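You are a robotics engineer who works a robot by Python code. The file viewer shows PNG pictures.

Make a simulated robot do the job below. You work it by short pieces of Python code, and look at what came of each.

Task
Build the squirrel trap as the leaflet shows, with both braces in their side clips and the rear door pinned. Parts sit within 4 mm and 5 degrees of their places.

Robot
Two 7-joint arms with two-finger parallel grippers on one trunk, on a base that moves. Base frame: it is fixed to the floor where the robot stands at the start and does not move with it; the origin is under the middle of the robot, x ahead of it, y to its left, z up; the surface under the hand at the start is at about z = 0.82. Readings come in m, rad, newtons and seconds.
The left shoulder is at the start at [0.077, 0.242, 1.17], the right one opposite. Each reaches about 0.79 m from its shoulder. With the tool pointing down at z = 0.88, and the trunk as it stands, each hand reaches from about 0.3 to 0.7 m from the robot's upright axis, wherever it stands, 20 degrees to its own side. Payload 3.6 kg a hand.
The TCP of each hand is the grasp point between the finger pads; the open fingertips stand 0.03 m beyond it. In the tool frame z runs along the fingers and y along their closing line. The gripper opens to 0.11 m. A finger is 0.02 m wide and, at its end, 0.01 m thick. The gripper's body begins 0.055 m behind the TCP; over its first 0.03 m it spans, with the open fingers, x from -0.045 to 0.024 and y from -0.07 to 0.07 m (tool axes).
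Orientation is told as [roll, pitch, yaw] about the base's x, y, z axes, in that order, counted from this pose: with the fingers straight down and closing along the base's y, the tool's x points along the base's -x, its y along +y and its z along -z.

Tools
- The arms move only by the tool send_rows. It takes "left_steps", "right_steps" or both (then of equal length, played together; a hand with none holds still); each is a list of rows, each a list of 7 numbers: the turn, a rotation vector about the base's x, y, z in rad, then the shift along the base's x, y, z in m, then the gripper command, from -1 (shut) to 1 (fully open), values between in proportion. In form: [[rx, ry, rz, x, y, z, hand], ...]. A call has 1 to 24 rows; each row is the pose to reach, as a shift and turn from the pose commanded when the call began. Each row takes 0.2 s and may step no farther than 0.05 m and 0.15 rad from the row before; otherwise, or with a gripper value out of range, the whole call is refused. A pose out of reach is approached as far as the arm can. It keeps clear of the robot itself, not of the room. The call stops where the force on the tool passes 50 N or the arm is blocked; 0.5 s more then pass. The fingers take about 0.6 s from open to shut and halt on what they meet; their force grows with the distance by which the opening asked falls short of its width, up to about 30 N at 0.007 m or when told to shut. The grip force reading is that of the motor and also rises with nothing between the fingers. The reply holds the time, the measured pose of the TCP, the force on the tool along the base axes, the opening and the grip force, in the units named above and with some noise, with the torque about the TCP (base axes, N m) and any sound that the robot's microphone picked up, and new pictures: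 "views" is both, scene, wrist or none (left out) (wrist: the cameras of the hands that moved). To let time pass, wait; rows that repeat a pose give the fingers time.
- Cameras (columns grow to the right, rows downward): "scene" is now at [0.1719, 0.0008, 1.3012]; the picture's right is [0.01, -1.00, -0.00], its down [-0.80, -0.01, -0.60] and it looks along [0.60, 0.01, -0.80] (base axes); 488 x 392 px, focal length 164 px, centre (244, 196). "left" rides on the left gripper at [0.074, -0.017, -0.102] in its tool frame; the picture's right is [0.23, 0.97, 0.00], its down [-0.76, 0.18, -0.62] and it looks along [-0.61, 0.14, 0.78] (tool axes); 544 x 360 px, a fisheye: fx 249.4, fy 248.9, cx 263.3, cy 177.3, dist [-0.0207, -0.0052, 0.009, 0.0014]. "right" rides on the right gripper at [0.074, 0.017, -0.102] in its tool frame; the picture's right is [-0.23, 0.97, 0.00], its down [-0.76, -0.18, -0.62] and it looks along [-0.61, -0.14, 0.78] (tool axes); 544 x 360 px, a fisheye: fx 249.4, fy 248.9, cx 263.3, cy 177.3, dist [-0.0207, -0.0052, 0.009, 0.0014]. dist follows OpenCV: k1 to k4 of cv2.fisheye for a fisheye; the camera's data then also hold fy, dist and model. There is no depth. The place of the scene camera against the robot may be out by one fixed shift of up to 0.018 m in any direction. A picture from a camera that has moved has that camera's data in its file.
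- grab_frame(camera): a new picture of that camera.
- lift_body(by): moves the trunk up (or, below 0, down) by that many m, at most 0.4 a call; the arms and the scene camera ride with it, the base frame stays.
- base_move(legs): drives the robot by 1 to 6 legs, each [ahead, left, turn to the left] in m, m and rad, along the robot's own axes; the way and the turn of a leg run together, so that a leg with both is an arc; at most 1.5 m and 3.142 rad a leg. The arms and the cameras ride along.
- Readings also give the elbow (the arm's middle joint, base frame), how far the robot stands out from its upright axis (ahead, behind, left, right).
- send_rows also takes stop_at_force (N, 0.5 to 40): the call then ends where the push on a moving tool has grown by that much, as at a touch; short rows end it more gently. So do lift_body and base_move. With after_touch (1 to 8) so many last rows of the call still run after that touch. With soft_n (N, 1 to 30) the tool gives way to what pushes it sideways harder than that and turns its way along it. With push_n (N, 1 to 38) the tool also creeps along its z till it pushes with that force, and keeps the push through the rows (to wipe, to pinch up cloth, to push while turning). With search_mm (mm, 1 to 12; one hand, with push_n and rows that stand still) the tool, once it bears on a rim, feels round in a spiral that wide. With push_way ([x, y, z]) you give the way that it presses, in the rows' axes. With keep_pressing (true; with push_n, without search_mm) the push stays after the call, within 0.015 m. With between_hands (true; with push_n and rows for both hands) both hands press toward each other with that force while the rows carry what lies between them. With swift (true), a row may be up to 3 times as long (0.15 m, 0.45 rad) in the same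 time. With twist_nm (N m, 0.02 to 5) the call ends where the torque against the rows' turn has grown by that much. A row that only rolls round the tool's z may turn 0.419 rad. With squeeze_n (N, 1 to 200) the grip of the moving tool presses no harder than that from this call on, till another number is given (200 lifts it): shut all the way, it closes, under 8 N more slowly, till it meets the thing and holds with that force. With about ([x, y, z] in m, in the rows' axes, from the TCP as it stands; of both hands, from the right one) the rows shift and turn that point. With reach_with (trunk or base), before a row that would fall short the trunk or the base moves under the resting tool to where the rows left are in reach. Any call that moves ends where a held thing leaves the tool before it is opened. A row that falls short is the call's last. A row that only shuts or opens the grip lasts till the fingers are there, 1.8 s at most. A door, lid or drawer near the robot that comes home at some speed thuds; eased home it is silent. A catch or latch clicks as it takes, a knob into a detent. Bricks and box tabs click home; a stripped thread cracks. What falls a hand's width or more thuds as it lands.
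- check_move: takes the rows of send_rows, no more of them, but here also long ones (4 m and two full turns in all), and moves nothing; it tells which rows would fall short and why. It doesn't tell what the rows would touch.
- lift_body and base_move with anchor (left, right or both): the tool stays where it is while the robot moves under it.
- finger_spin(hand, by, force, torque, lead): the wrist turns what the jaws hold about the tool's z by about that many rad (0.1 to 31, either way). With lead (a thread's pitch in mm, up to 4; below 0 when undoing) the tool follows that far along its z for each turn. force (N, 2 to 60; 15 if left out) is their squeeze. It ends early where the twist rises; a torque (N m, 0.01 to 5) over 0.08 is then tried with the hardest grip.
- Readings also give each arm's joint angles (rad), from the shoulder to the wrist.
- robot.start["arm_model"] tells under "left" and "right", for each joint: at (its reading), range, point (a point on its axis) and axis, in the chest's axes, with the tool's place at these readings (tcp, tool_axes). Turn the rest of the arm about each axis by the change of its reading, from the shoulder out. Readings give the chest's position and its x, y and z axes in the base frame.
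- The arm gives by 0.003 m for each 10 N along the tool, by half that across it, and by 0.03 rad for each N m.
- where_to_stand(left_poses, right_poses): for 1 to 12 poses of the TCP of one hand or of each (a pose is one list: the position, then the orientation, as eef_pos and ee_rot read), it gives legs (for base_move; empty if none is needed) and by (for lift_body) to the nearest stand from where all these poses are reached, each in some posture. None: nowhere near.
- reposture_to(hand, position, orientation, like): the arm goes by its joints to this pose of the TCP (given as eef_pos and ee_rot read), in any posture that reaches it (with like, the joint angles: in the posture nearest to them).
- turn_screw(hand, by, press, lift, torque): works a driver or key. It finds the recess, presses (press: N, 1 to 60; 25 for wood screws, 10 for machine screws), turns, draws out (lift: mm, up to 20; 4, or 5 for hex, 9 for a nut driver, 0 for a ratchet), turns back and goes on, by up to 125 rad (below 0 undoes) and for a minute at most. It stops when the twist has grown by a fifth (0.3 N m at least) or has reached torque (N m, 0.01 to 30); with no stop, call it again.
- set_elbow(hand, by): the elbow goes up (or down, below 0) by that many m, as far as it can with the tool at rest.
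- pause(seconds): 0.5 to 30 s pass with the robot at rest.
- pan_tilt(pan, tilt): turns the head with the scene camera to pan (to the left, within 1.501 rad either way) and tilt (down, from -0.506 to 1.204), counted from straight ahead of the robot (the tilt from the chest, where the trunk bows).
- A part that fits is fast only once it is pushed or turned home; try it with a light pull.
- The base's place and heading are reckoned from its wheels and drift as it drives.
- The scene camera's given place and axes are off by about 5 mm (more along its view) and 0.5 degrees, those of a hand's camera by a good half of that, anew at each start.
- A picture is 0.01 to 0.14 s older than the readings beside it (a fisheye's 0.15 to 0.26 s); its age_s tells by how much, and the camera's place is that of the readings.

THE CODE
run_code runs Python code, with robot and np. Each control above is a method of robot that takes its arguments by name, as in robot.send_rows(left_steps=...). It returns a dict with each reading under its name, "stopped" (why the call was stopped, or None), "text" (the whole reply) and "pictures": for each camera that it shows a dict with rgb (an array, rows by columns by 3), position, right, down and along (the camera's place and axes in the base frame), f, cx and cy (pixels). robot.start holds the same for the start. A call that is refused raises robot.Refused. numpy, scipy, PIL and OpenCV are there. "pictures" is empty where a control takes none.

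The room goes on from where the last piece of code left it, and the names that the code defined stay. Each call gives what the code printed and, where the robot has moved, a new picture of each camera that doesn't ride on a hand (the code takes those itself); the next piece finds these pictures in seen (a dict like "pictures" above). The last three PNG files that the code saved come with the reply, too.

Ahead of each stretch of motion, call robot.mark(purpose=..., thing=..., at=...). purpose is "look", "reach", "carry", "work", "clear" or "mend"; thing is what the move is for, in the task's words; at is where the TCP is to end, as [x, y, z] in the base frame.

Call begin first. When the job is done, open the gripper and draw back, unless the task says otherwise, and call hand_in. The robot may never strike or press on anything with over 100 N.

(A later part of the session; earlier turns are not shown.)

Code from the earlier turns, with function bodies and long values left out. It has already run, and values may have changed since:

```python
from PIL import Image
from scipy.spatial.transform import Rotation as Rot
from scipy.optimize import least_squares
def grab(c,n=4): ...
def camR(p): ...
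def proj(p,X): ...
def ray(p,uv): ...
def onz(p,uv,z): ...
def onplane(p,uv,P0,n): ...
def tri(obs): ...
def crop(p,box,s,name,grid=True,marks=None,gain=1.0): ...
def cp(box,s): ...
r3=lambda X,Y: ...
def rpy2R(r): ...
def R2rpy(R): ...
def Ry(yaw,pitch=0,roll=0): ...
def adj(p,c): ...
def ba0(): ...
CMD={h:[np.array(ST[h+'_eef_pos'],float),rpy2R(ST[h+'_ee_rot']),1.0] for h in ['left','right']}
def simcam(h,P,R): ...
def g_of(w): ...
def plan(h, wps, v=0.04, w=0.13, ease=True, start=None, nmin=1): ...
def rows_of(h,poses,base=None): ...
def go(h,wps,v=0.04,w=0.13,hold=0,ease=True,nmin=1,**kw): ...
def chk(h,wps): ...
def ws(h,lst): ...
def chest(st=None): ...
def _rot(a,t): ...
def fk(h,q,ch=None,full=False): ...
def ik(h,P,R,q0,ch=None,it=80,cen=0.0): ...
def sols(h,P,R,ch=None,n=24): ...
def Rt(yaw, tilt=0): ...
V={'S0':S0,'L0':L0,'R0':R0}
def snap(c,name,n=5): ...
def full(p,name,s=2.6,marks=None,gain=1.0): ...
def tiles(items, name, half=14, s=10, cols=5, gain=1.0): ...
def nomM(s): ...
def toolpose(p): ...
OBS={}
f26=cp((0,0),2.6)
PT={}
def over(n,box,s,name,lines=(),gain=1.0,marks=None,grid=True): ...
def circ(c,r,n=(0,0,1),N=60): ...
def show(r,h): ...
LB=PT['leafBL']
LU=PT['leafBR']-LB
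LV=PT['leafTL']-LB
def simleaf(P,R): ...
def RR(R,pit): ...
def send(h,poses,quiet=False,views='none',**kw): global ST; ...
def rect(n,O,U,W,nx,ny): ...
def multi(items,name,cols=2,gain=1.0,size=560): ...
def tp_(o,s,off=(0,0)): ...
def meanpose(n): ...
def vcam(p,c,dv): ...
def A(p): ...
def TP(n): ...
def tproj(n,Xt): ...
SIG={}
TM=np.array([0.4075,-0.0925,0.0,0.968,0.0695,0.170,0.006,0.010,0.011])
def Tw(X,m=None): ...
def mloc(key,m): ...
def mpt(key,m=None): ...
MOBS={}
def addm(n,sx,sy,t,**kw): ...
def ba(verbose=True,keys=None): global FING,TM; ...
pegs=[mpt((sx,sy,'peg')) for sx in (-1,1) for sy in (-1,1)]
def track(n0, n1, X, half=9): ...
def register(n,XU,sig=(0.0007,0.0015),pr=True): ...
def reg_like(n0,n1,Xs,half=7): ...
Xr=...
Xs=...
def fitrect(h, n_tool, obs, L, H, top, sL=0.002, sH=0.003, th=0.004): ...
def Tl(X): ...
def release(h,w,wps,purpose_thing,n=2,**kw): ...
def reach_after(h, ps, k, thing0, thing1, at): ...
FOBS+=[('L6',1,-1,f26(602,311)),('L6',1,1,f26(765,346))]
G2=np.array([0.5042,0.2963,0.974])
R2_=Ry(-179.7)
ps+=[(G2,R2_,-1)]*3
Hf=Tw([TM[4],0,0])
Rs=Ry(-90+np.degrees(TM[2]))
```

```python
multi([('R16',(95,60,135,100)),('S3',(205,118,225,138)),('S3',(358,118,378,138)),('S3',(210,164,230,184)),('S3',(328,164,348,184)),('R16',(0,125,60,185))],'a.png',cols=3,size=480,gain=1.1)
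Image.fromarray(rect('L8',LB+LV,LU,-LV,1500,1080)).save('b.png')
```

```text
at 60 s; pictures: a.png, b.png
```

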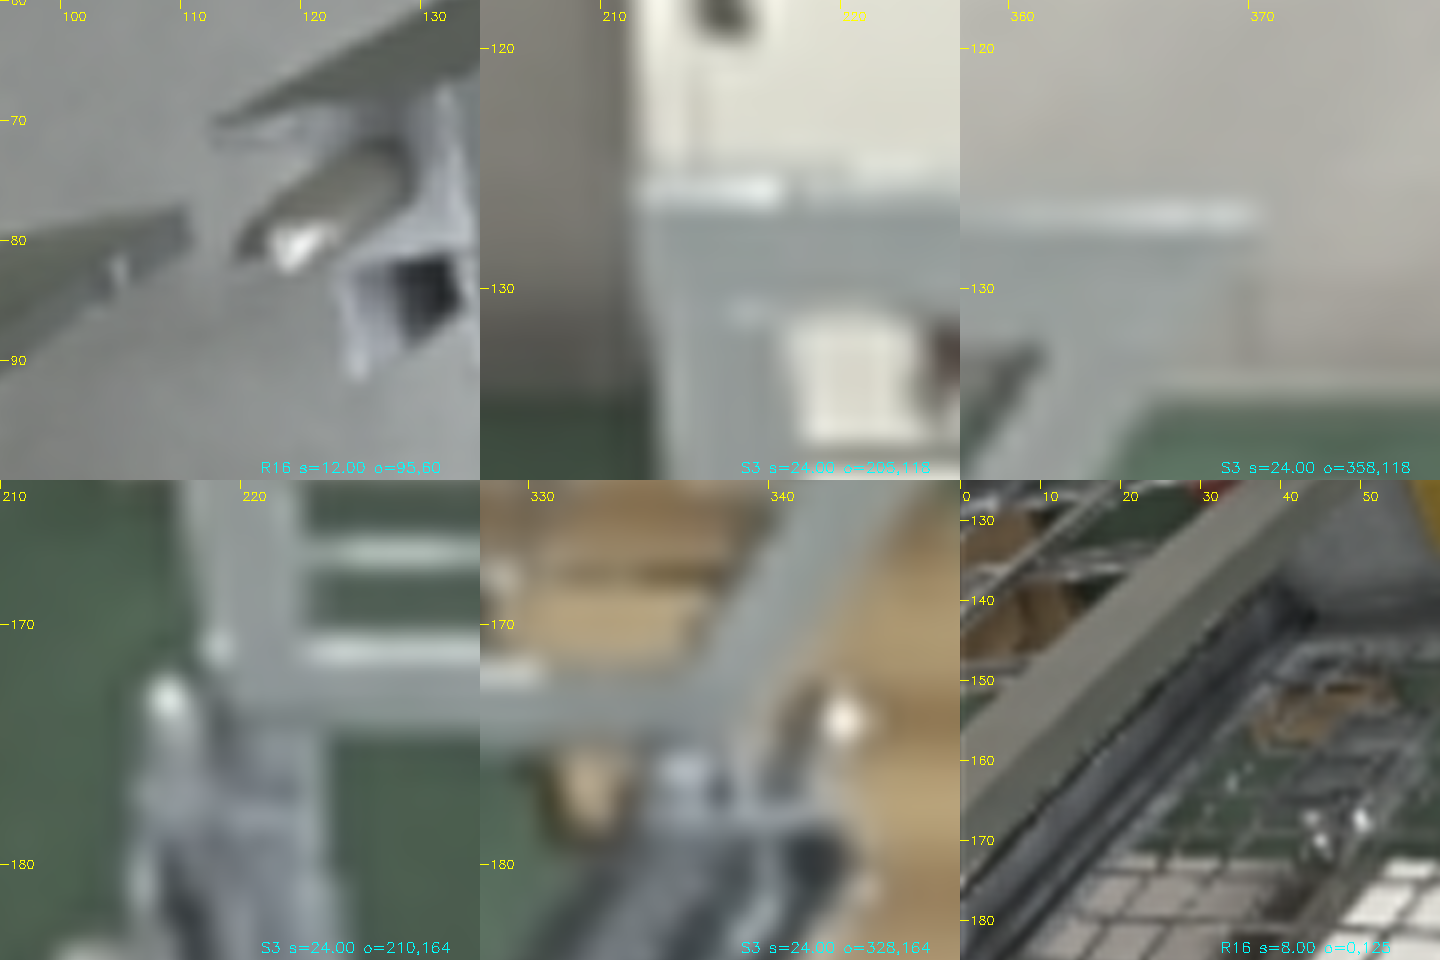

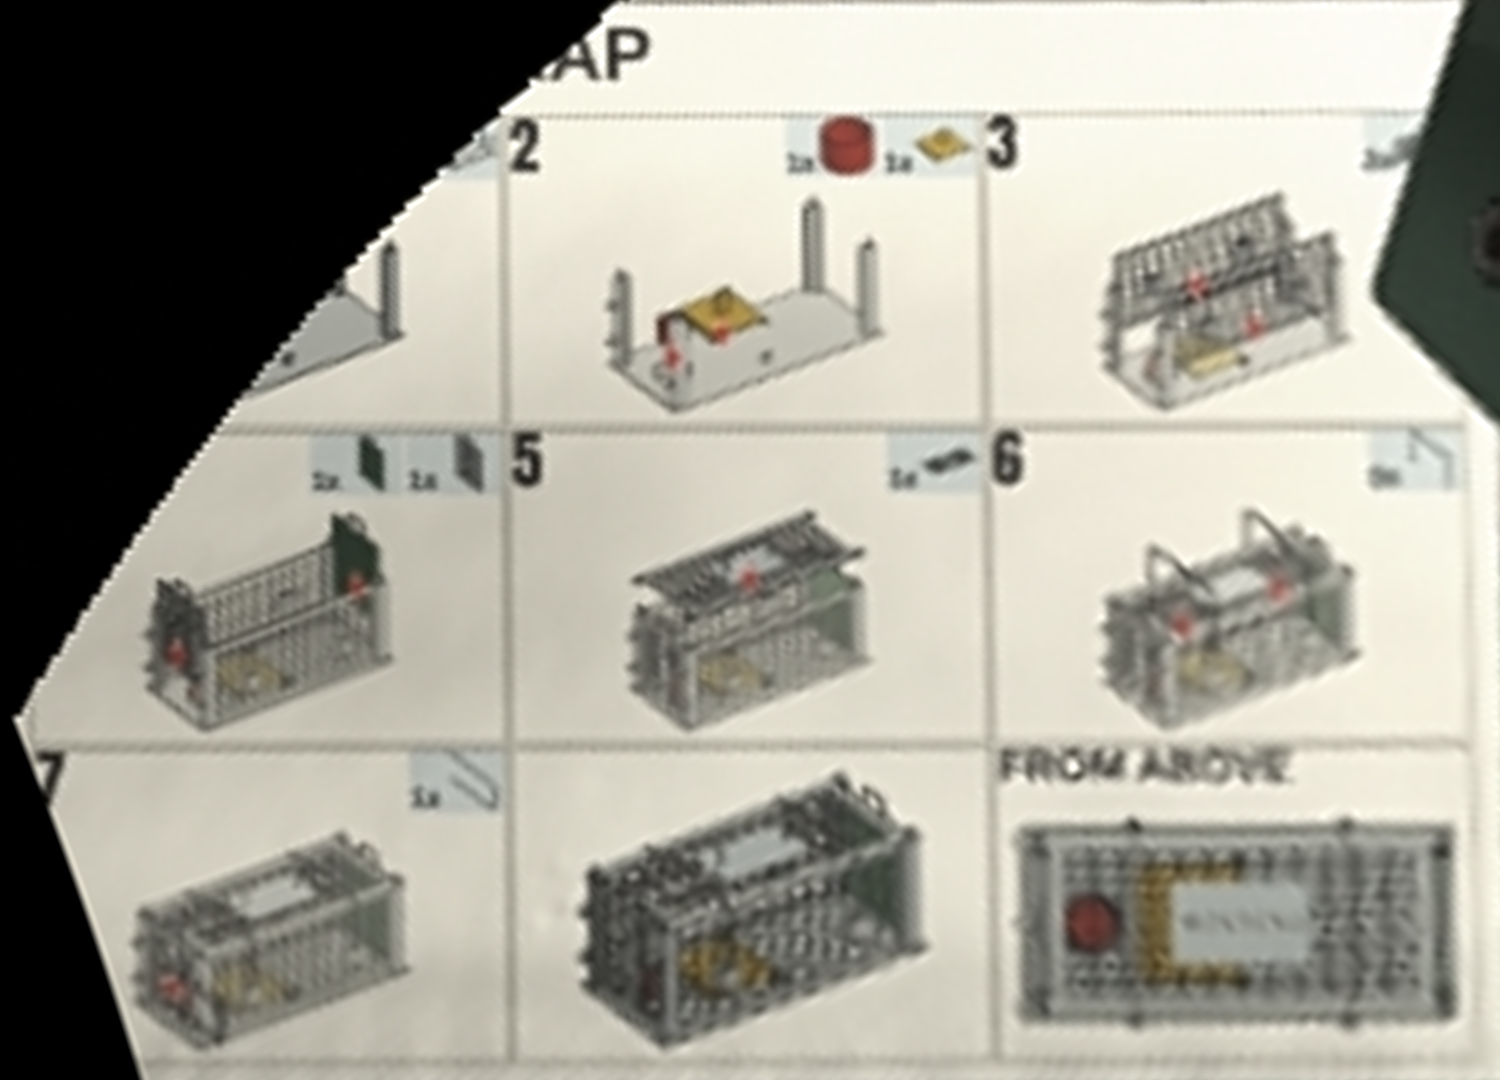

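```python
pp=fitrect('left','L8',[('S3',(1,0,-1),(211.5,126.3)),('S3',(-1,0,-1),(370.6,127.3)),('S3',(1,1,-1),(219.2,174.3)),('S3',(-1,1,-1),(338.0,175.1)),('R16',(-1,1,1),(110.6,77.2)),('R16',(-1,1,-1),(111.0,81.0))],0.324,0.140,0.005,sL=0.001,sH=0.001)
for k in [(1,0,0),(-1,0,0),(1,1,0),(-1,1,0)]: print(k,Tl(pp(k))*1000)
```

```text
fit [-0.0005  0.0002 -0.0002  0.001  -0.0004 -0.0001  0.002   0.0063  0.008   0.3236  0.1396] res [-0.2 -0.2 -0.3 -0.1  0.2  0.   0.5  0.2 -0.2 -0.5  0.3  0.4]
(1, 0, 0) [ 70.6278 164.3928 148.435 ]
(-1, 0, 0) [  69.805  -159.1857  147.7618]
(1, 1, 0) [ 70.7667 164.6828   8.8396]
(-1, 1, 0) [  69.9438 -158.8956    8.1664]
at 60 s; pictures: none, as the robot has not moved
```

```python
P1=CMD['left'][0]+[-0.0003,-0.0029,-0.005]
r=go('left',[(P1,Rs,None)],v=0.003,ease=False,hold=1)
d=np.array(r['left_eef_pos'])-TP('L8')[0]; print(d)
if abs(d[1]+0.0029)<0.0013 and abs(d[0]+0.0004)<0.0015:
    r=go('left',[([P1[0],P1[1],0.965],Rs,None)],v=0.007,ease=False,stop_at_force=10)
p=snap('right','R17'); full('R17','b.png',marks=pegs)
```

```text
t=61.0 left P=[ 0.4754 -0.0941  1.1153] cmd=[ 0.4777 -0.0945  1.115 ] rpy=[  0.    -0.23 -89.84] F=[-0.4, -0.6, -4.8] T=[0.0, 0.0, -0.02] open=0.0027 gf=30.1 q=[2.131, -0.134, -1.677, 1.131, 2.63, -1.946, 0.316]
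  | left joints allow a turn about the tool's z of: [4.014, -2.793]
[-0.0018 -0.0028 -0.0051]
t=62.3 left P=[ 0.4781 -0.0916  1.1079] cmd=[ 0.4777 -0.0945  1.1079] rpy=[  0.23  -0.23 -89.67] F=[-0.1, 4.1, -0.4] T=[-0.05, 0.08, 0.02] open=0.0027 gf=29.9 q=[2.117, -0.127, -1.679, 1.147, 2.608, -1.932, 0.318]
  | left joints allow a turn about the tool's z of: [4.014, -2.967] | stopped in row 3 (left hand): the force on the tool changed by as much as was asked; the commanded pose now lies on the row's line, as far along as the tool got
at 62 s; pictures: scene, b.png
```

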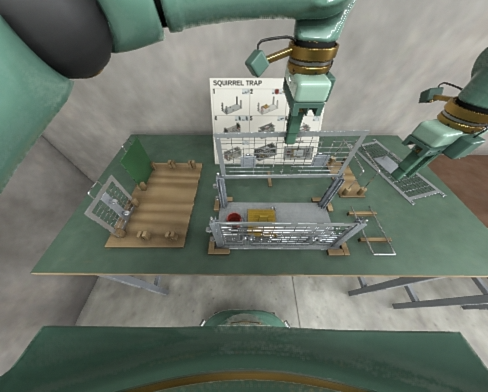

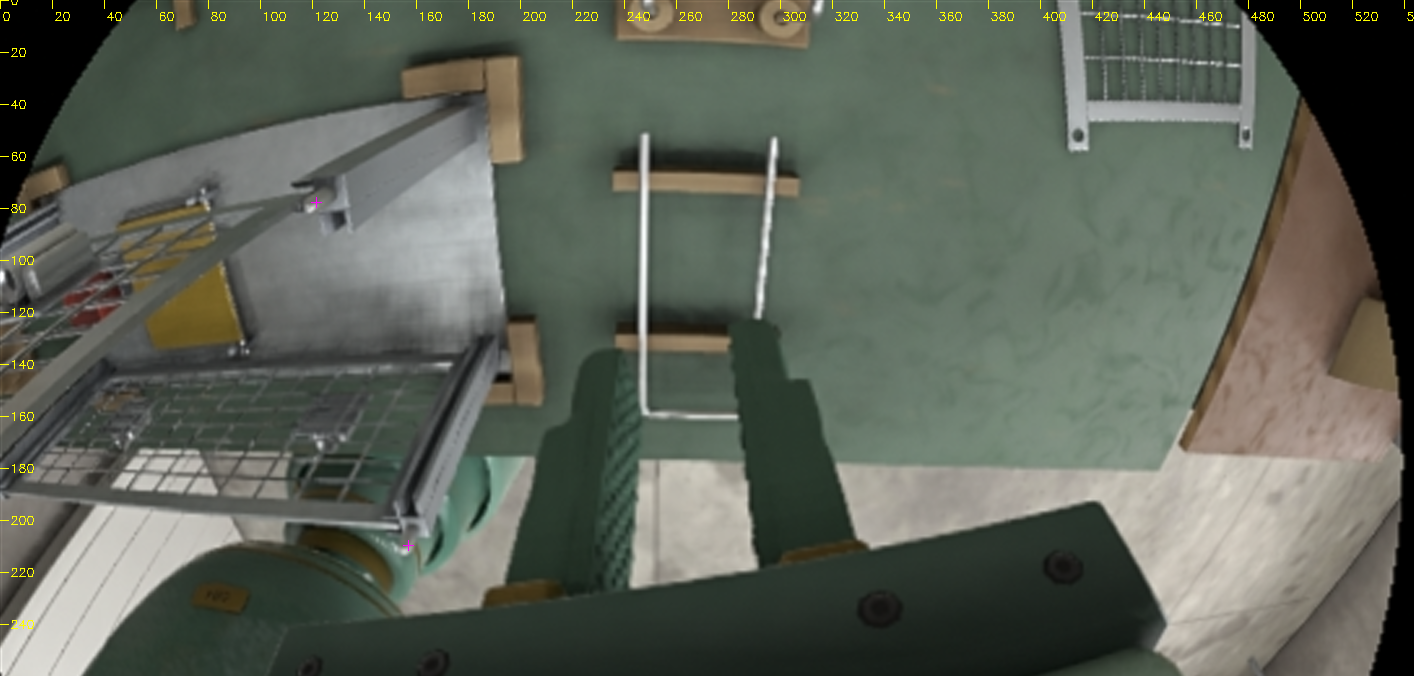

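```python
p=snap('left','L9'); print(TP('L9')[0]); p=snap('scene','S4')
reg_like('R12','R17',Xr[1:]); reg_like('S0','S4',Xs,5)
multi([('R17',(100,58,140,98)),('S4',(205,122,225,142)),('S4',(356,122,376,142)),('S4',(210,166,230,186)),('S4',(328,166,348,186)),('R12',(100,58,140,98))],'a.png',cols=3,size=480,gain=1.1)
```

```text
[ 0.4782 -0.0925  1.1083]
R17 dv [ 0.4 -0.6 -1.2 -0.9 -0.9  0.9] res [ 0.1 -0.2 -0.1  0.1 -0.1 -0.   0.1 -0.2  0.2  0.1]
S4 dv [-0.1 -0.   0.1 -0.1 -0.1 -0.1] res [ 0.4 -0.2  0.  -0.   0.  -0.  -0.1  0.1 -0.   0.  -0.1 -0. ]
at 62 s; pictures: a.png
```

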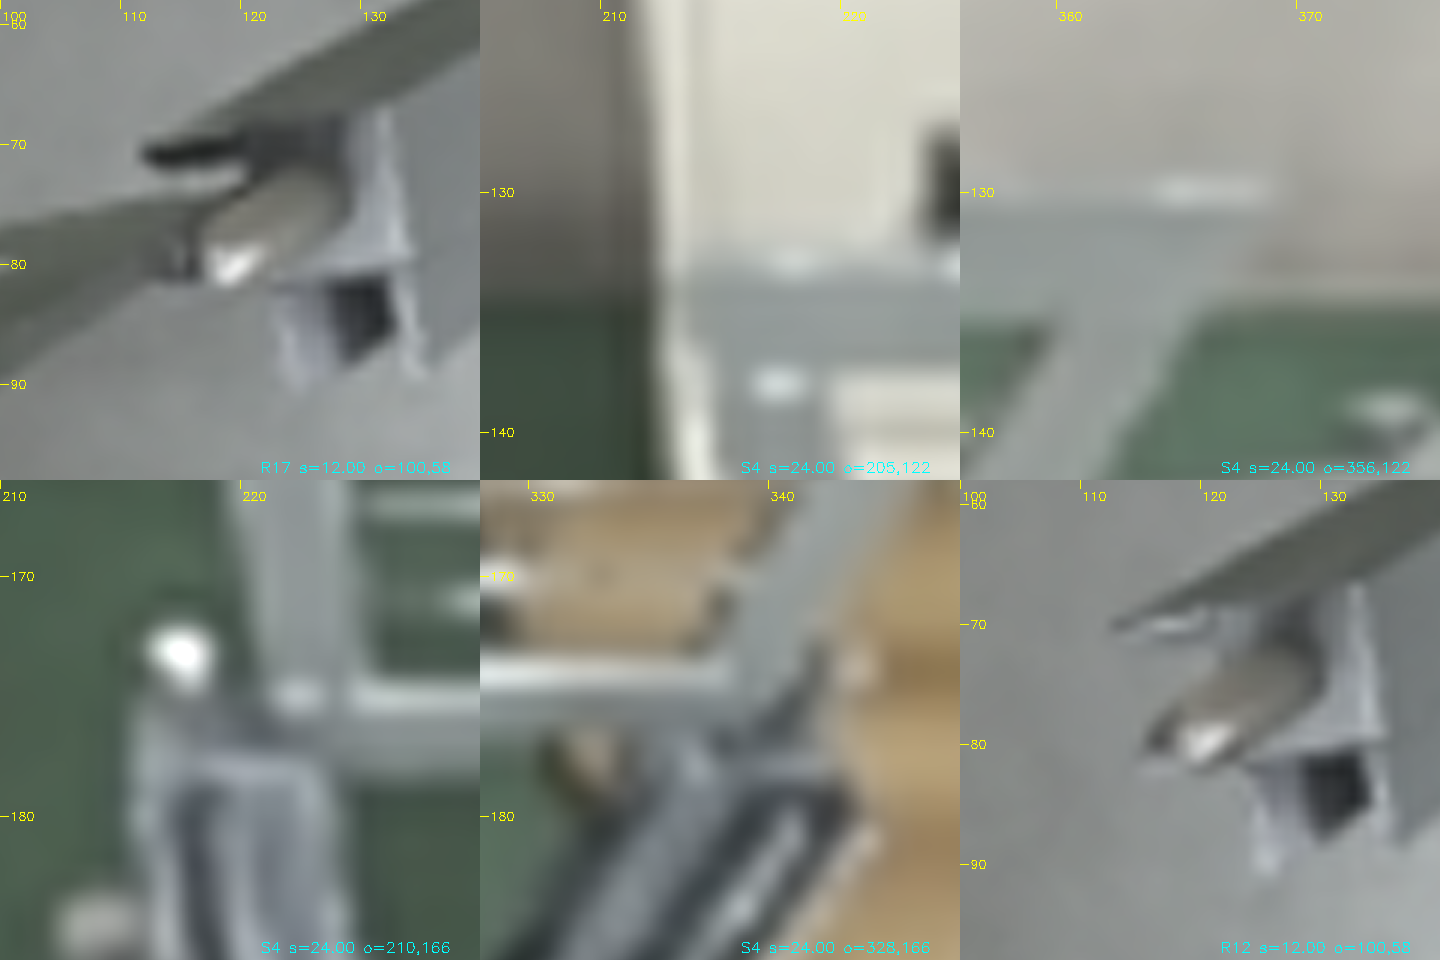

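```python
def fitrect(h,n_tool,obs,L,H,top,sL=0.002,sH=0.003,th=0.004,sp=0.01,sx=0.002,lines=()):
    P,R=TP(n_tool)
    def pt(x,k):
        Rr=Rot.from_rotvec(x[3:6]).as_matrix()@R@Rot.from_rotvec([0,x[8],0]).as_matrix()
        return P+x[:3]+Rr@np.array([x[6]+k[0]*x[9]/2,k[2]*th/2,x[7]+k[1]*x[10]])
    def ld(x,n,k0,k1,uv):
        a,b=pt(x,k0),pt(x,k1); c=A(n); nn=np.cross(a-c['position'],b-c['position']); return ray(c,uv)@nn/np.linalg.norm(nn)*c['f']/0.3
    x0=np.r_[np.zeros(6),0,top,0,L,H]; sg=np.r_[[0.0008]*3,[0.004]*3,sx,0.002,sp,sL,sH]
    f=lambda x:np.r_[np.concatenate([(proj(A(n),pt(x,k))-uv)/0.4 for n,k,uv in obs]+[[ld(x,*l) for l in lines]]),(x-x0)/sg]
    s=least_squares(f,x0,x_scale=1e-3,loss='soft_l1'); print('fit',s.x,'res',(s.fun[:-11]*0.4).round(1))
    return lambda k:pt(s.x,k)
pp9=fitrect('left','L9',[('S4',(1,0,-1),(212.7,133.3)),('S4',(-1,0,-1),(369.2,130.3)),('S4',(1,1,-1),(221.3,178.2))],0.324,0.140,0.006,sL=0.001,sH=0.001,sp=0.05,lines=[('R17',(1,1,1),(-1,1,1),(100,76.5)),('R17',(1,1,1),(-1,1,1),(116,74.0)),('R17',(-1,0,-1),(-1,1,-1),(100,89.0)),('R17',(-1,0,-1),(-1,1,-1),(111,81.7))])
for k in [(1,0,0),(-1,0,0),(1,1,0),(-1,1,0)]: print(k,Tl(pp9(k))*1000)
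def boxl(pp): return [[pp((a,b,s)) for a,b in [(1,0),(1,.25),(1,.5),(1,.75),(1,1),(.5,1),(0,1),(-.5,1),(-.75,1),(-1,1),(-1,.75),(-1,.5),(-1,.25),(-1,0),(1,0)]] for s in (1,-1)]
def postl(sx,sy):
    a,b,c,l,hp=TM[4:9]
    return [Tw([[sx*x,sy*y,0] for x,y in [(a+c,b-c-l),(a+c,b+c),(a-c-l,b+c),(a-c,b+c),(a-c,b-c-l),(a-c,b-c),(a-c-l,b-c),(a+c,b-c)]])]
i1=over('R16',(60,50,140,130),8,None,boxl(pp)+postl(1,-1)); i2=over('R17',(60,50,140,130),8,None,boxl(pp9)+postl(1,-1))
Image.fromarray(np.hstack([i1,i2])).save('a.png')
i1=over('S3',(205,120,375,190),8,None,boxl(pp)+postl(1,-1)+postl(1,1)); i2=over('S4',(205,120,375,190),8,None,boxl(pp9)+postl(1,-1)+postl(1,1))
Image.fromarray(np.vstack([i1,i2])).save('b.png')
```

```text
fit [-0.0011  0.0003  0.0001 -0.0001  0.0011  0.0006  0.0041  0.0053 -0.022   0.3234  0.1383] res [-0.2 -0.2 -1.2 -0.4  0.1 -0.2  0.2  0.5 -0.3 -0.4]
(1, 0, 0) [ 70.5785 165.0425 132.6139]
(-1, 0, 0) [  70.3849 -158.1953  141.5934]
(1, 1, 0) [ 70.656  161.2016  -5.6492]
(-1, 1, 0) [  70.4624 -162.0363    3.3303]
at 62 s; pictures: a.png, b.png
```

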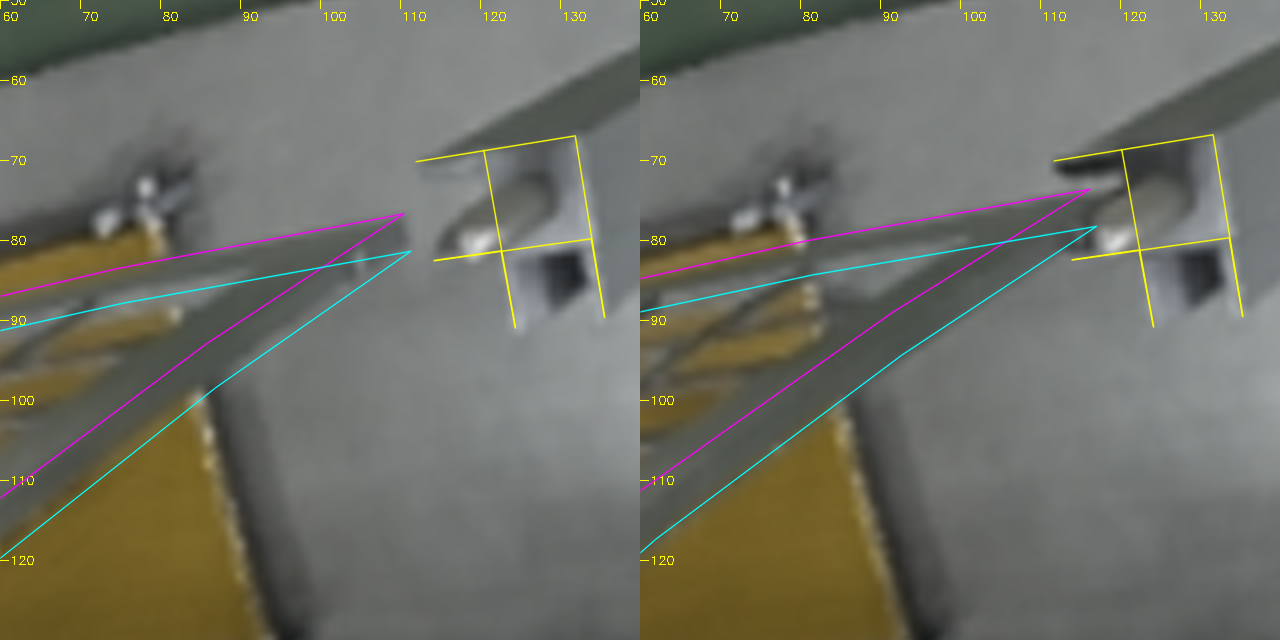

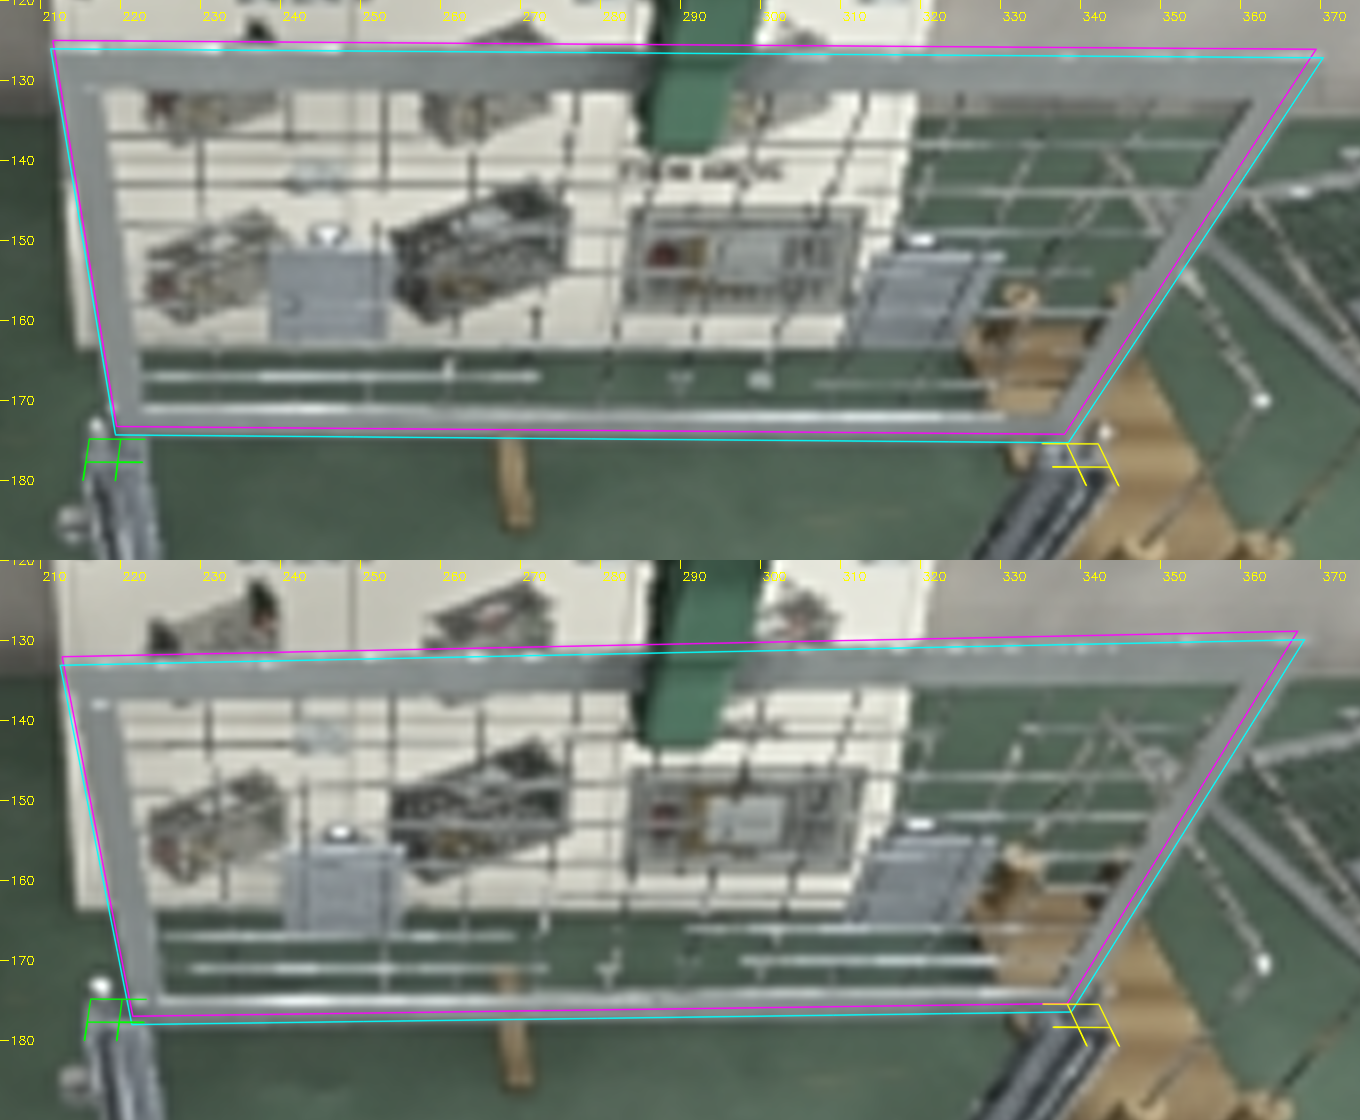

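```python
robot.mark(purpose='mend',thing='second side panel',at=[0.4777,-0.0925,1.1055])
r=go('left',[([0.4775,-0.0915,1.1102],Rs,None),([0.4775,-0.0882,1.1104],Rs,None)],v=0.002,ease=False,hold=2)
p=snap('right','R18'); p=snap('left','L10'); print(TP('L10')[0]); p=snap('scene','S5')
multi([('R18',(100,58,140,98)),('S5',(205,122,225,142)),('S5',(356,122,376,142)),('S5',(210,166,230,186)),('S5',(328,166,348,186)),('R17',(100,58,140,98))],'a.png',cols=3,size=480,gain=1.1)
```

```text
t=64.0 left P=[ 0.4768 -0.0887  1.1091] cmd=[ 0.4775 -0.0882  1.1104] rpy=[  0.11  -0.17 -89.9 ] F=[-0.2, -1.4, -4.4] T=[-0.1, -0.01, -0.02] open=0.0027 gf=30.1 q=[2.121, -0.108, -1.677, 1.176, 2.608, -1.929, 0.323]
  | left joints allow a turn about the tool's z of: [4.014, -2.967]
[ 0.4767 -0.0889  1.1089]
at 64 s; pictures: scene, a.png
```

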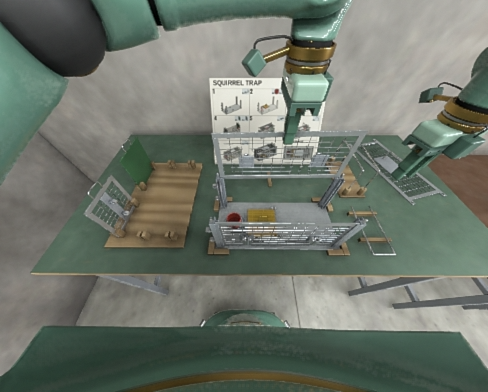

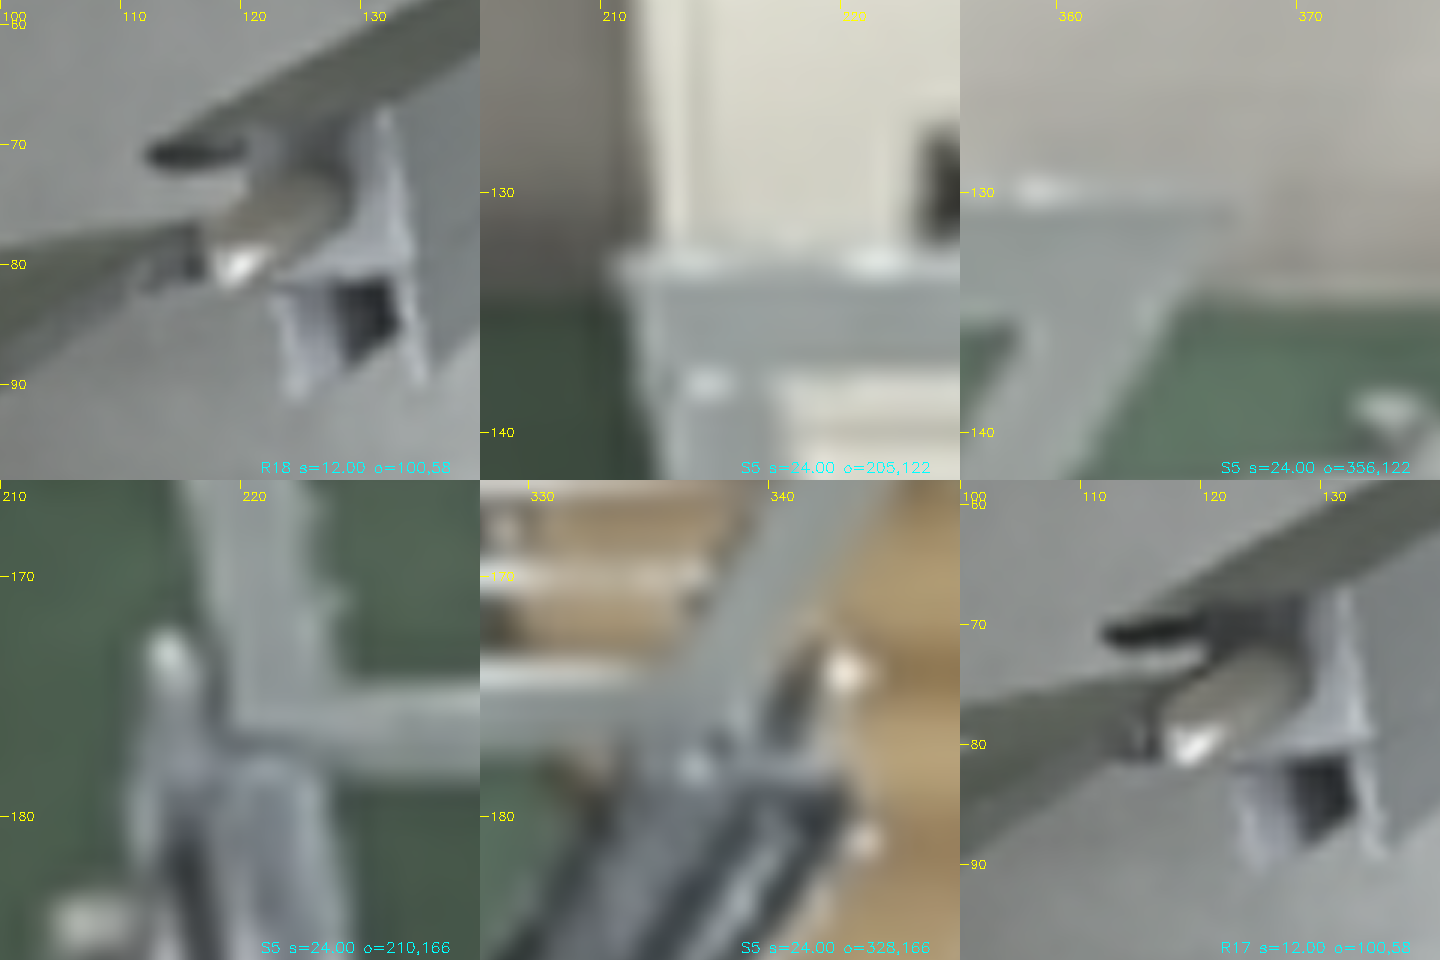

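```python
Rl2=Rot.from_rotvec([0.027,0,0]).as_matrix()@Rs
r=go('left',[([0.4785,-0.0927,1.1055],Rl2,None),([0.4785,-0.0930,1.098],Rl2,None)],v=0.002,ease=False,stop_at_force=4)
p=snap('right','R19'); p=snap('left','L11'); print(TP('L11')[0]); p=snap('scene','S6')
multi([('R19',(100,58,140,98)),('S6',(205,126,225,146)),('S6',(354,126,374,146)),('S6',(210,166,230,186)),('S6',(328,166,348,186)),('R17',(100,58,140,98))],'a.png',cols=3,size=480,gain=1.1)
```

```text
t=66.0 left P=[ 0.4766 -0.0926  1.0972] cmd=[ 0.4785 -0.093   1.098 ] rpy=[ -0.29   1.43 -89.9 ] F=[1.1, -1.4, -4.8] T=[-0.12, -0.04, 0.0] open=0.0027 gf=30.8 q=[2.101, -0.141, -1.696, 1.141, 2.604, -1.943, 0.321]
  | left joints allow a turn about the tool's z of: [4.014, -2.967]
[ 0.4766 -0.0926  1.0968]
at 66 s; pictures: scene, a.png
```

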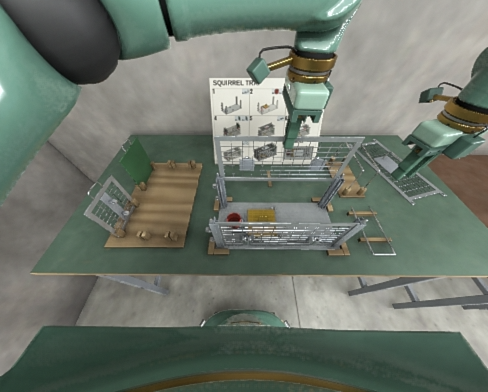

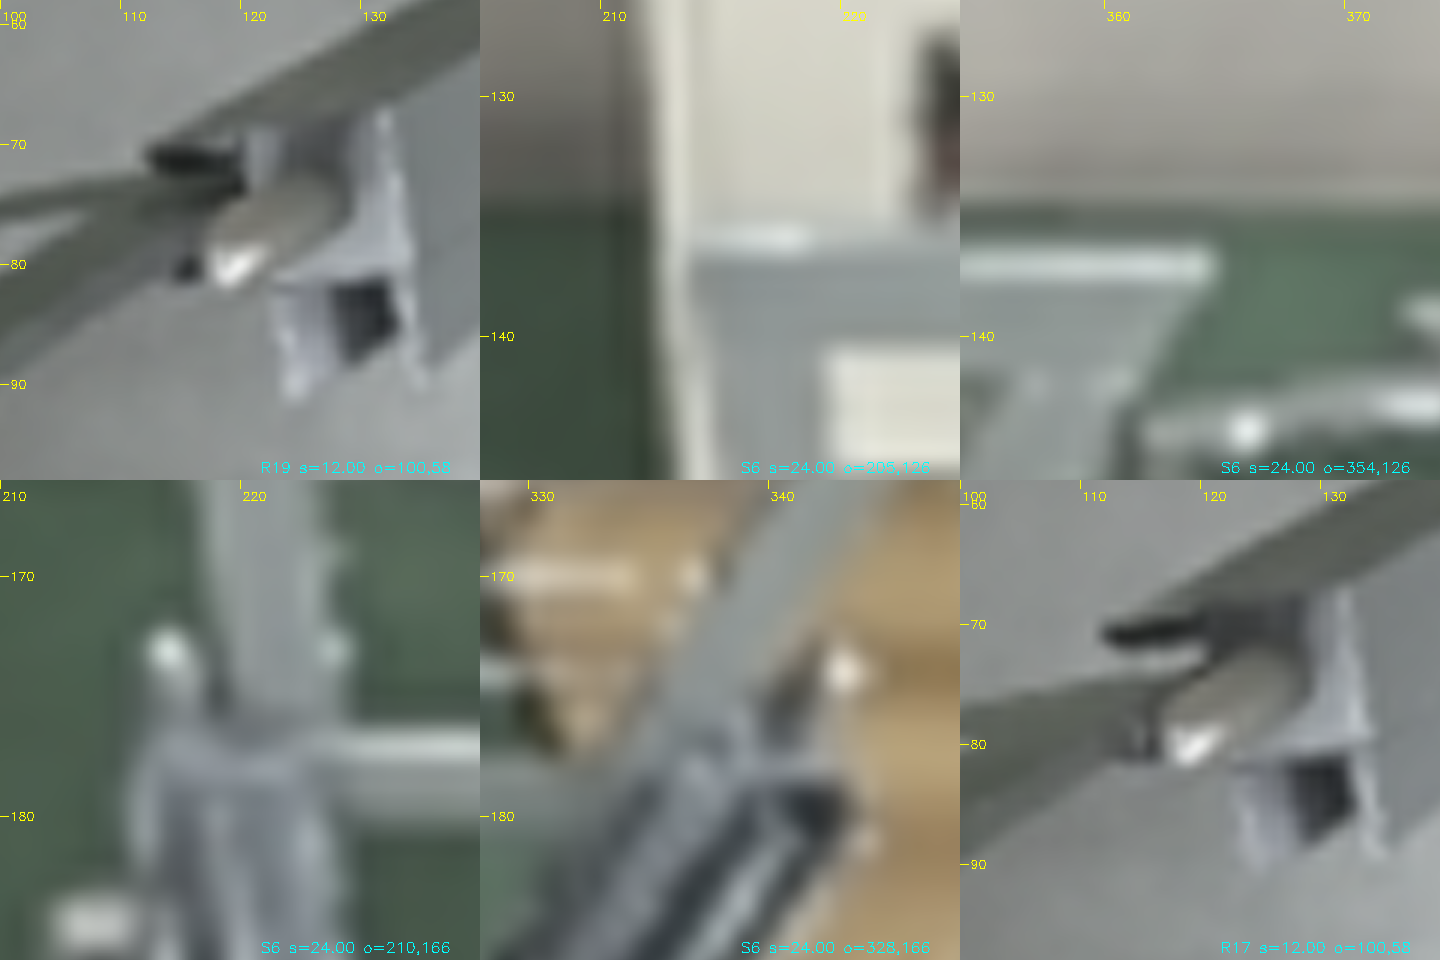

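```python
robot.mark(purpose='carry',thing='second side panel',at=[0.477,-0.093,0.97])
r=go('left',[([0.4785,-0.0933,0.964],Rl2,None)],v=0.007,ease=False,stop_at_force=10)
p=snap('right','R20'); full('R20','b.png',marks=pegs); p=snap('left','L12'); print(TP('L12')[0]); full('L12','a.png',marks=pegs)
```

```text
t=72.1 left P=[ 0.476  -0.0925  0.9703] cmd=[ 0.4785 -0.0933  0.9703] rpy=[ -0.17   1.55 -89.73] F=[-1.5, 0.3, -3.6] T=[-0.13, 0.0, 0.07] open=0.0027 gf=30.0 q=[1.857, -0.131, -1.772, 1.227, 2.288, -1.724, 0.291]
  | left joints allow a turn about the tool's z of: [3.84, -3.142] | stopped in row 20 (left hand): the force on the tool changed by as much as was asked; the commanded pose now lies on the row's line, as far along as the tool got
[ 0.4772 -0.0927  0.9703]
at 72 s; pictures: scene, b.png, a.png
```

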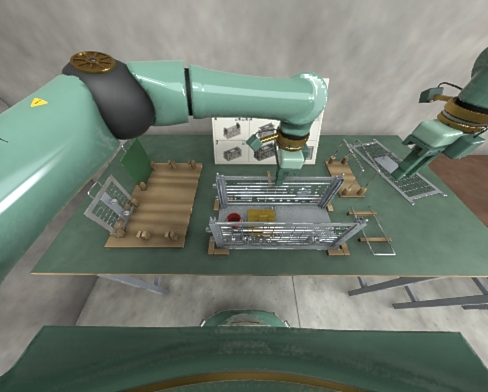

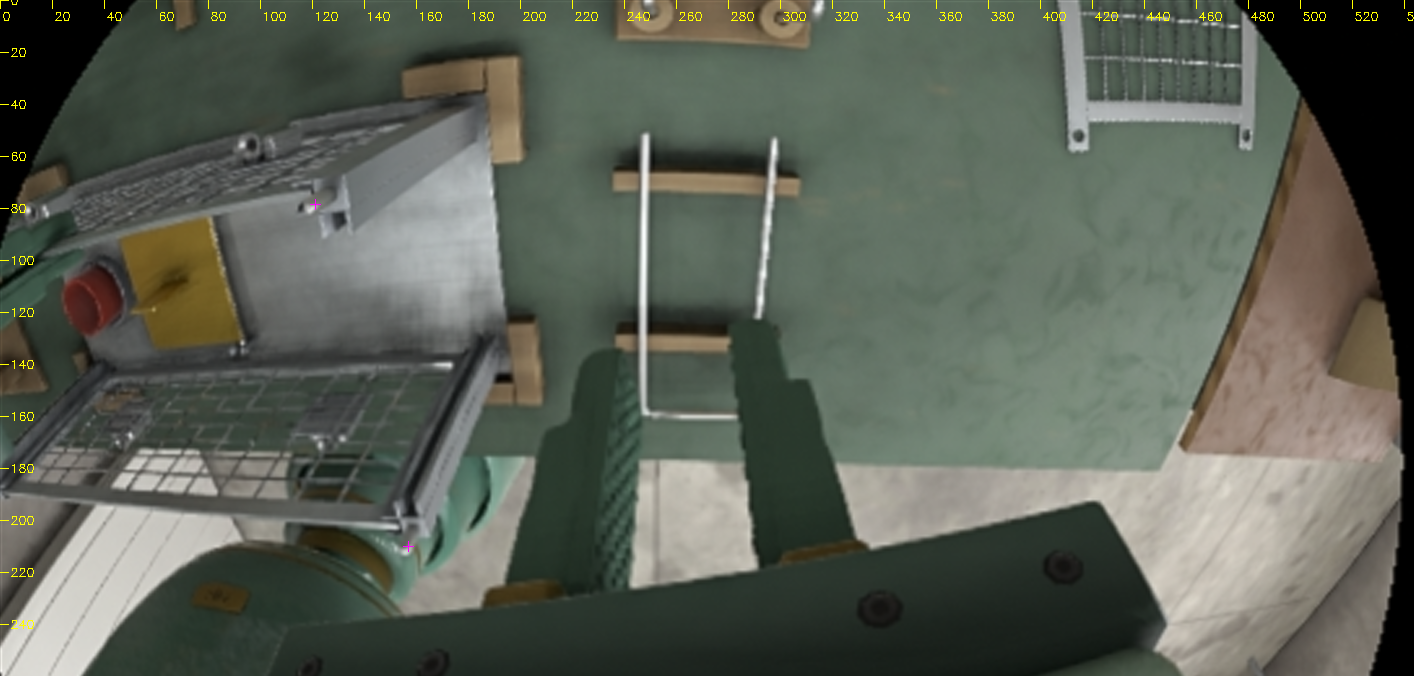

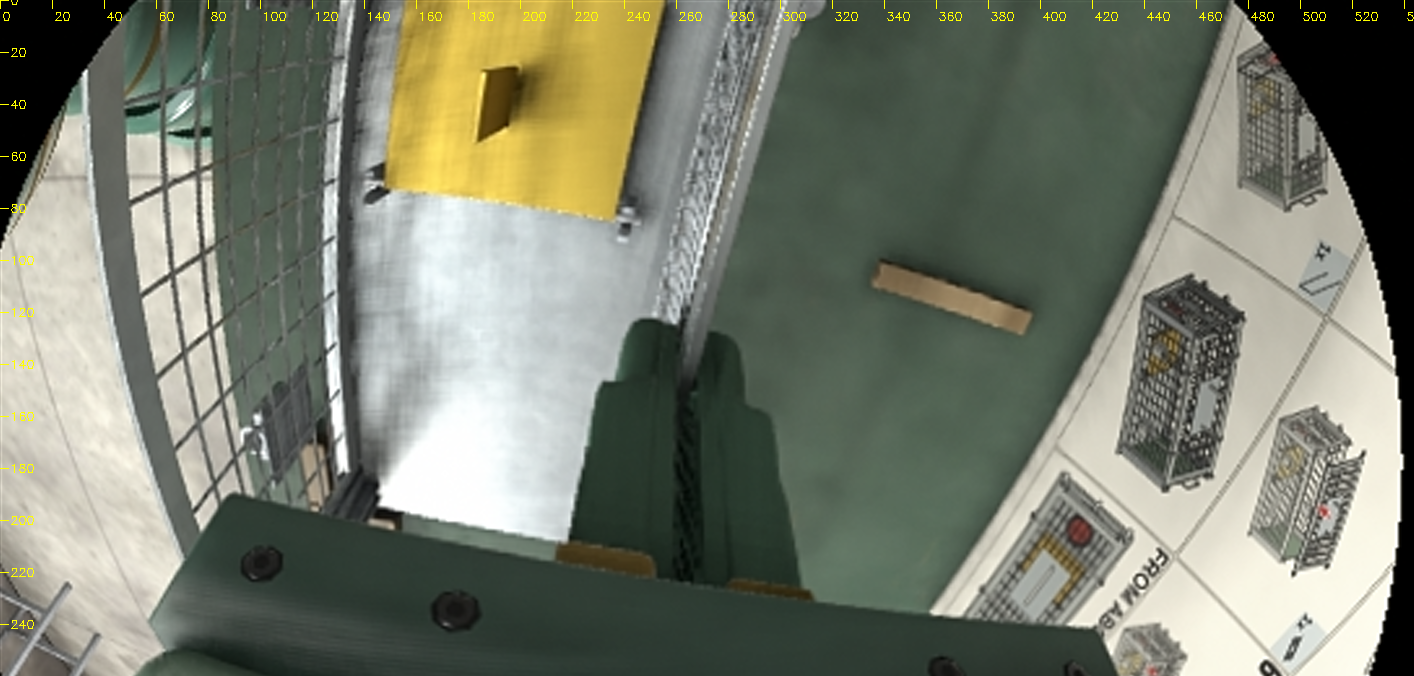

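```python
P0=CMD['left'][0]; G3=np.array([0.413,0.3752,0.988]); Hr=Tw([0,TM[5],0]); print(Hr)
chk('left',[(P0+[0,0,0.06],None,None),([0.44,0.15,1.07],Ry(-45),None),(G3+[0,0,0.07],Ry(0.7),None),(G3,None,None),(G3+[0,0,0.06],None,None),([0.41,0.25,1.12],Ry(-90),None),([Hr[0],Hr[1],1.15],Ry(-179.7),None),([Hr[0],Hr[1],0.984],None,None)])
# handle of the rear door
for a,b in [(f26(1238,150),(155.3,168.5)),(f26(1197,243),None)]:
    print(onplane(A('L1'),a,[0,0.3752,0],[0,1,0]))
for uv in [f26(1100,137),f26(1035,112)]: print('eye',onplane(A('L1'),uv,[0,0.3752-0.0125,0],[0,1,0]))
```

```text
[0.4056 0.078  0.9658]
every row is in reach
[0.3938 0.3752 0.9911]
[0.4312 0.3752 0.991 ]
eye [0.4124 0.3627 0.9287]
eye [0.4124 0.3627 0.871 ]
at 72 s; pictures: scene
```

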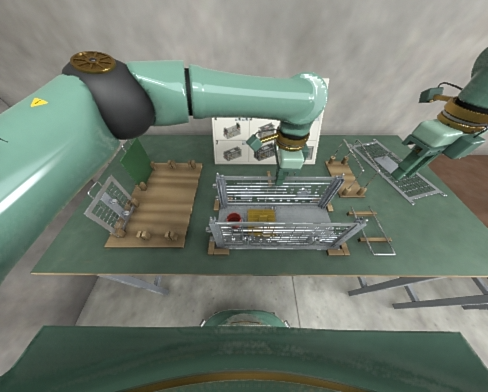

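```python
P0=CMD['left'][0]
robot.mark(purpose='clear',thing='second side panel',at=[float(a) for a in P0+[0,0,0.06]])
r=send('left',release('left',0.026,[(P0+[0,0.003,0.06],Rs,None)],'',v=0.03,ease=False),quiet=True)
robot.mark(purpose='reach',thing='rear door',at=[float(a) for a in G3])
r=go('left',[([0.445,0.14,1.07],Ry(-45),None),(G3+[0,0,0.052],Ry(0.7),g_of(0.034))],v=0.045,hold=2)
p=snap('left','L13'); print(TP('L13')[0])
full('L13','a.png',marks=[PT[k] for k in ['rdN','rdF','gdN']]+pegs)
```

```text
t=77.6 left P=[0.4105 0.3774 1.0403] cmd=[0.413  0.3752 1.04  ] rpy=[0.   0.06 0.57] F=[0.2, -0.1, 0.2] T=[0.0, -0.02, 0.0] open=0.0338 gf=0.0 q=[2.428, 1.304, -2.159, 2.033, 2.382, -1.916, 1.307]
  | left joints allow a turn about the tool's z of: [4.363, -1.745]
[0.4117 0.3772 1.0401]
at 78 s; pictures: scene, a.png
```

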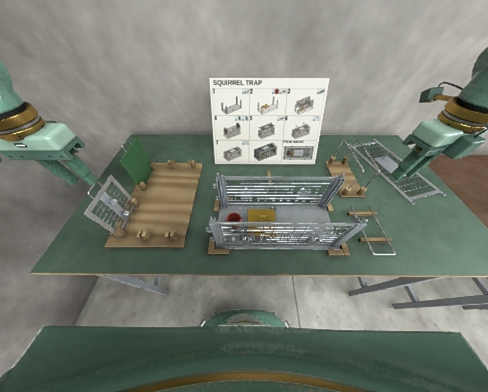

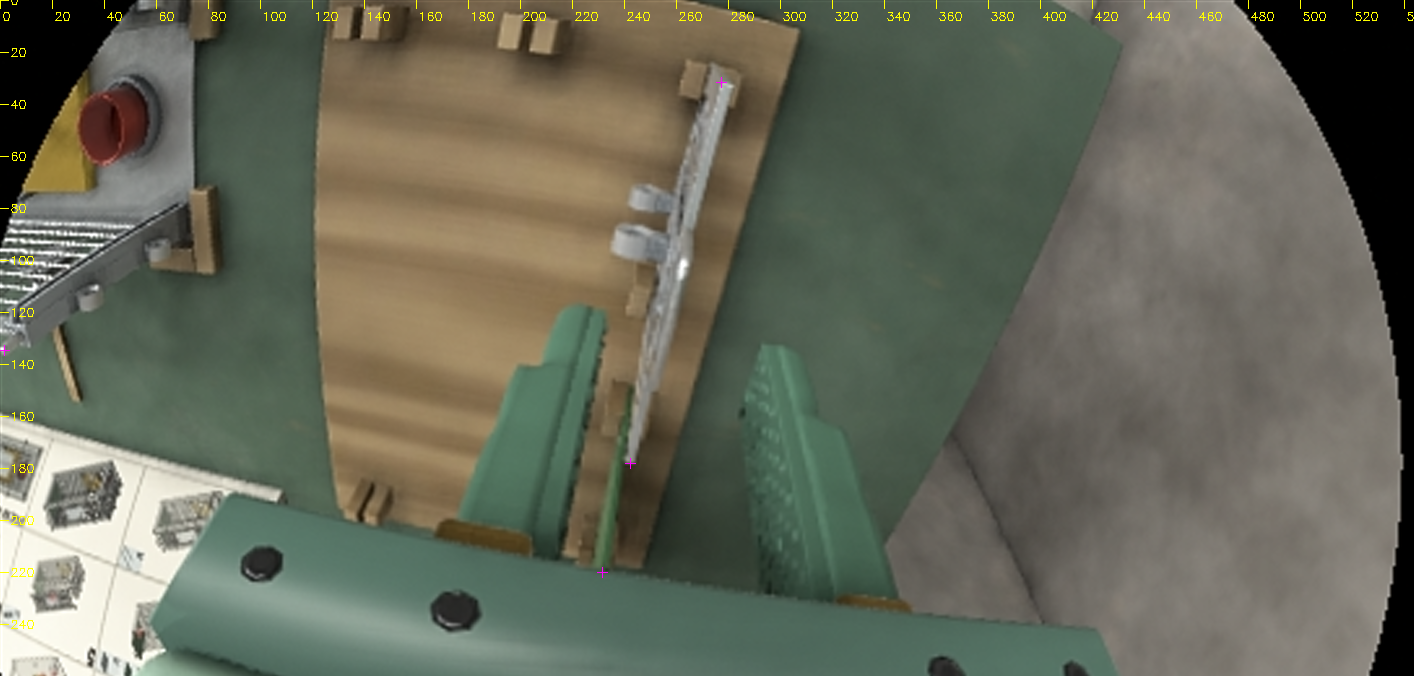

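```python
a=onz(A('L13'),f26(726,85),0.9695); b=onz(A('L13'),f26(629,462),0.9695); print(a,b,(a+b)/2,np.linalg.norm(a-b),np.degrees(np.arctan2(b[1]-a[1],b[0]-a[0])))
err=TP('L13')[0]-CMD['left'][0]; print(err)
G3=np.r_[((a+b)/2)[:2]-0.7*err[:2],0.988]; Rg=Ry(0.7); print(G3)
ps=plan('left',[(G3+[0,0,0.025],Rg,g_of(0.028)),(G3,Rg,g_of(0.026))],v=0.02)
ps+=[(G3,Rg,-1)]*3
r=send('left',ps)
p=snap('left','L14'); print(TP('L14')[0])
full('L14','a.png',marks=[PT[k] for k in ['rdN','rdF','gdN']]+pegs)
crop(V['L14'],(230,0,320,130),9,'b.png')
```

```text
[0.3504 0.3748 0.9695] [0.475  0.3758 0.9695] [0.4127 0.3753 0.9695] 0.12458291916066608 0.45863290498631193
[-0.0013  0.002   0.0001]
[0.4136 0.3739 0.988 ]
t=79.8 left P=[0.4118 0.3749 0.9897] cmd=[0.4136 0.3739 0.988 ] rpy=[0.69 0.23 0.52] F=[-0.2, 2.5, 0.0] T=[0.32, 0.02, -0.07] open=0.0024 gf=30.1 q=[2.29, 1.309, -2.171, 2.059, 2.206, -1.765, 1.258]
  | left joints allow a turn about the tool's z of: [4.363, -1.745]
[0.4124 0.3757 0.9894]
at 80 s; pictures: scene, a.png, b.png
```

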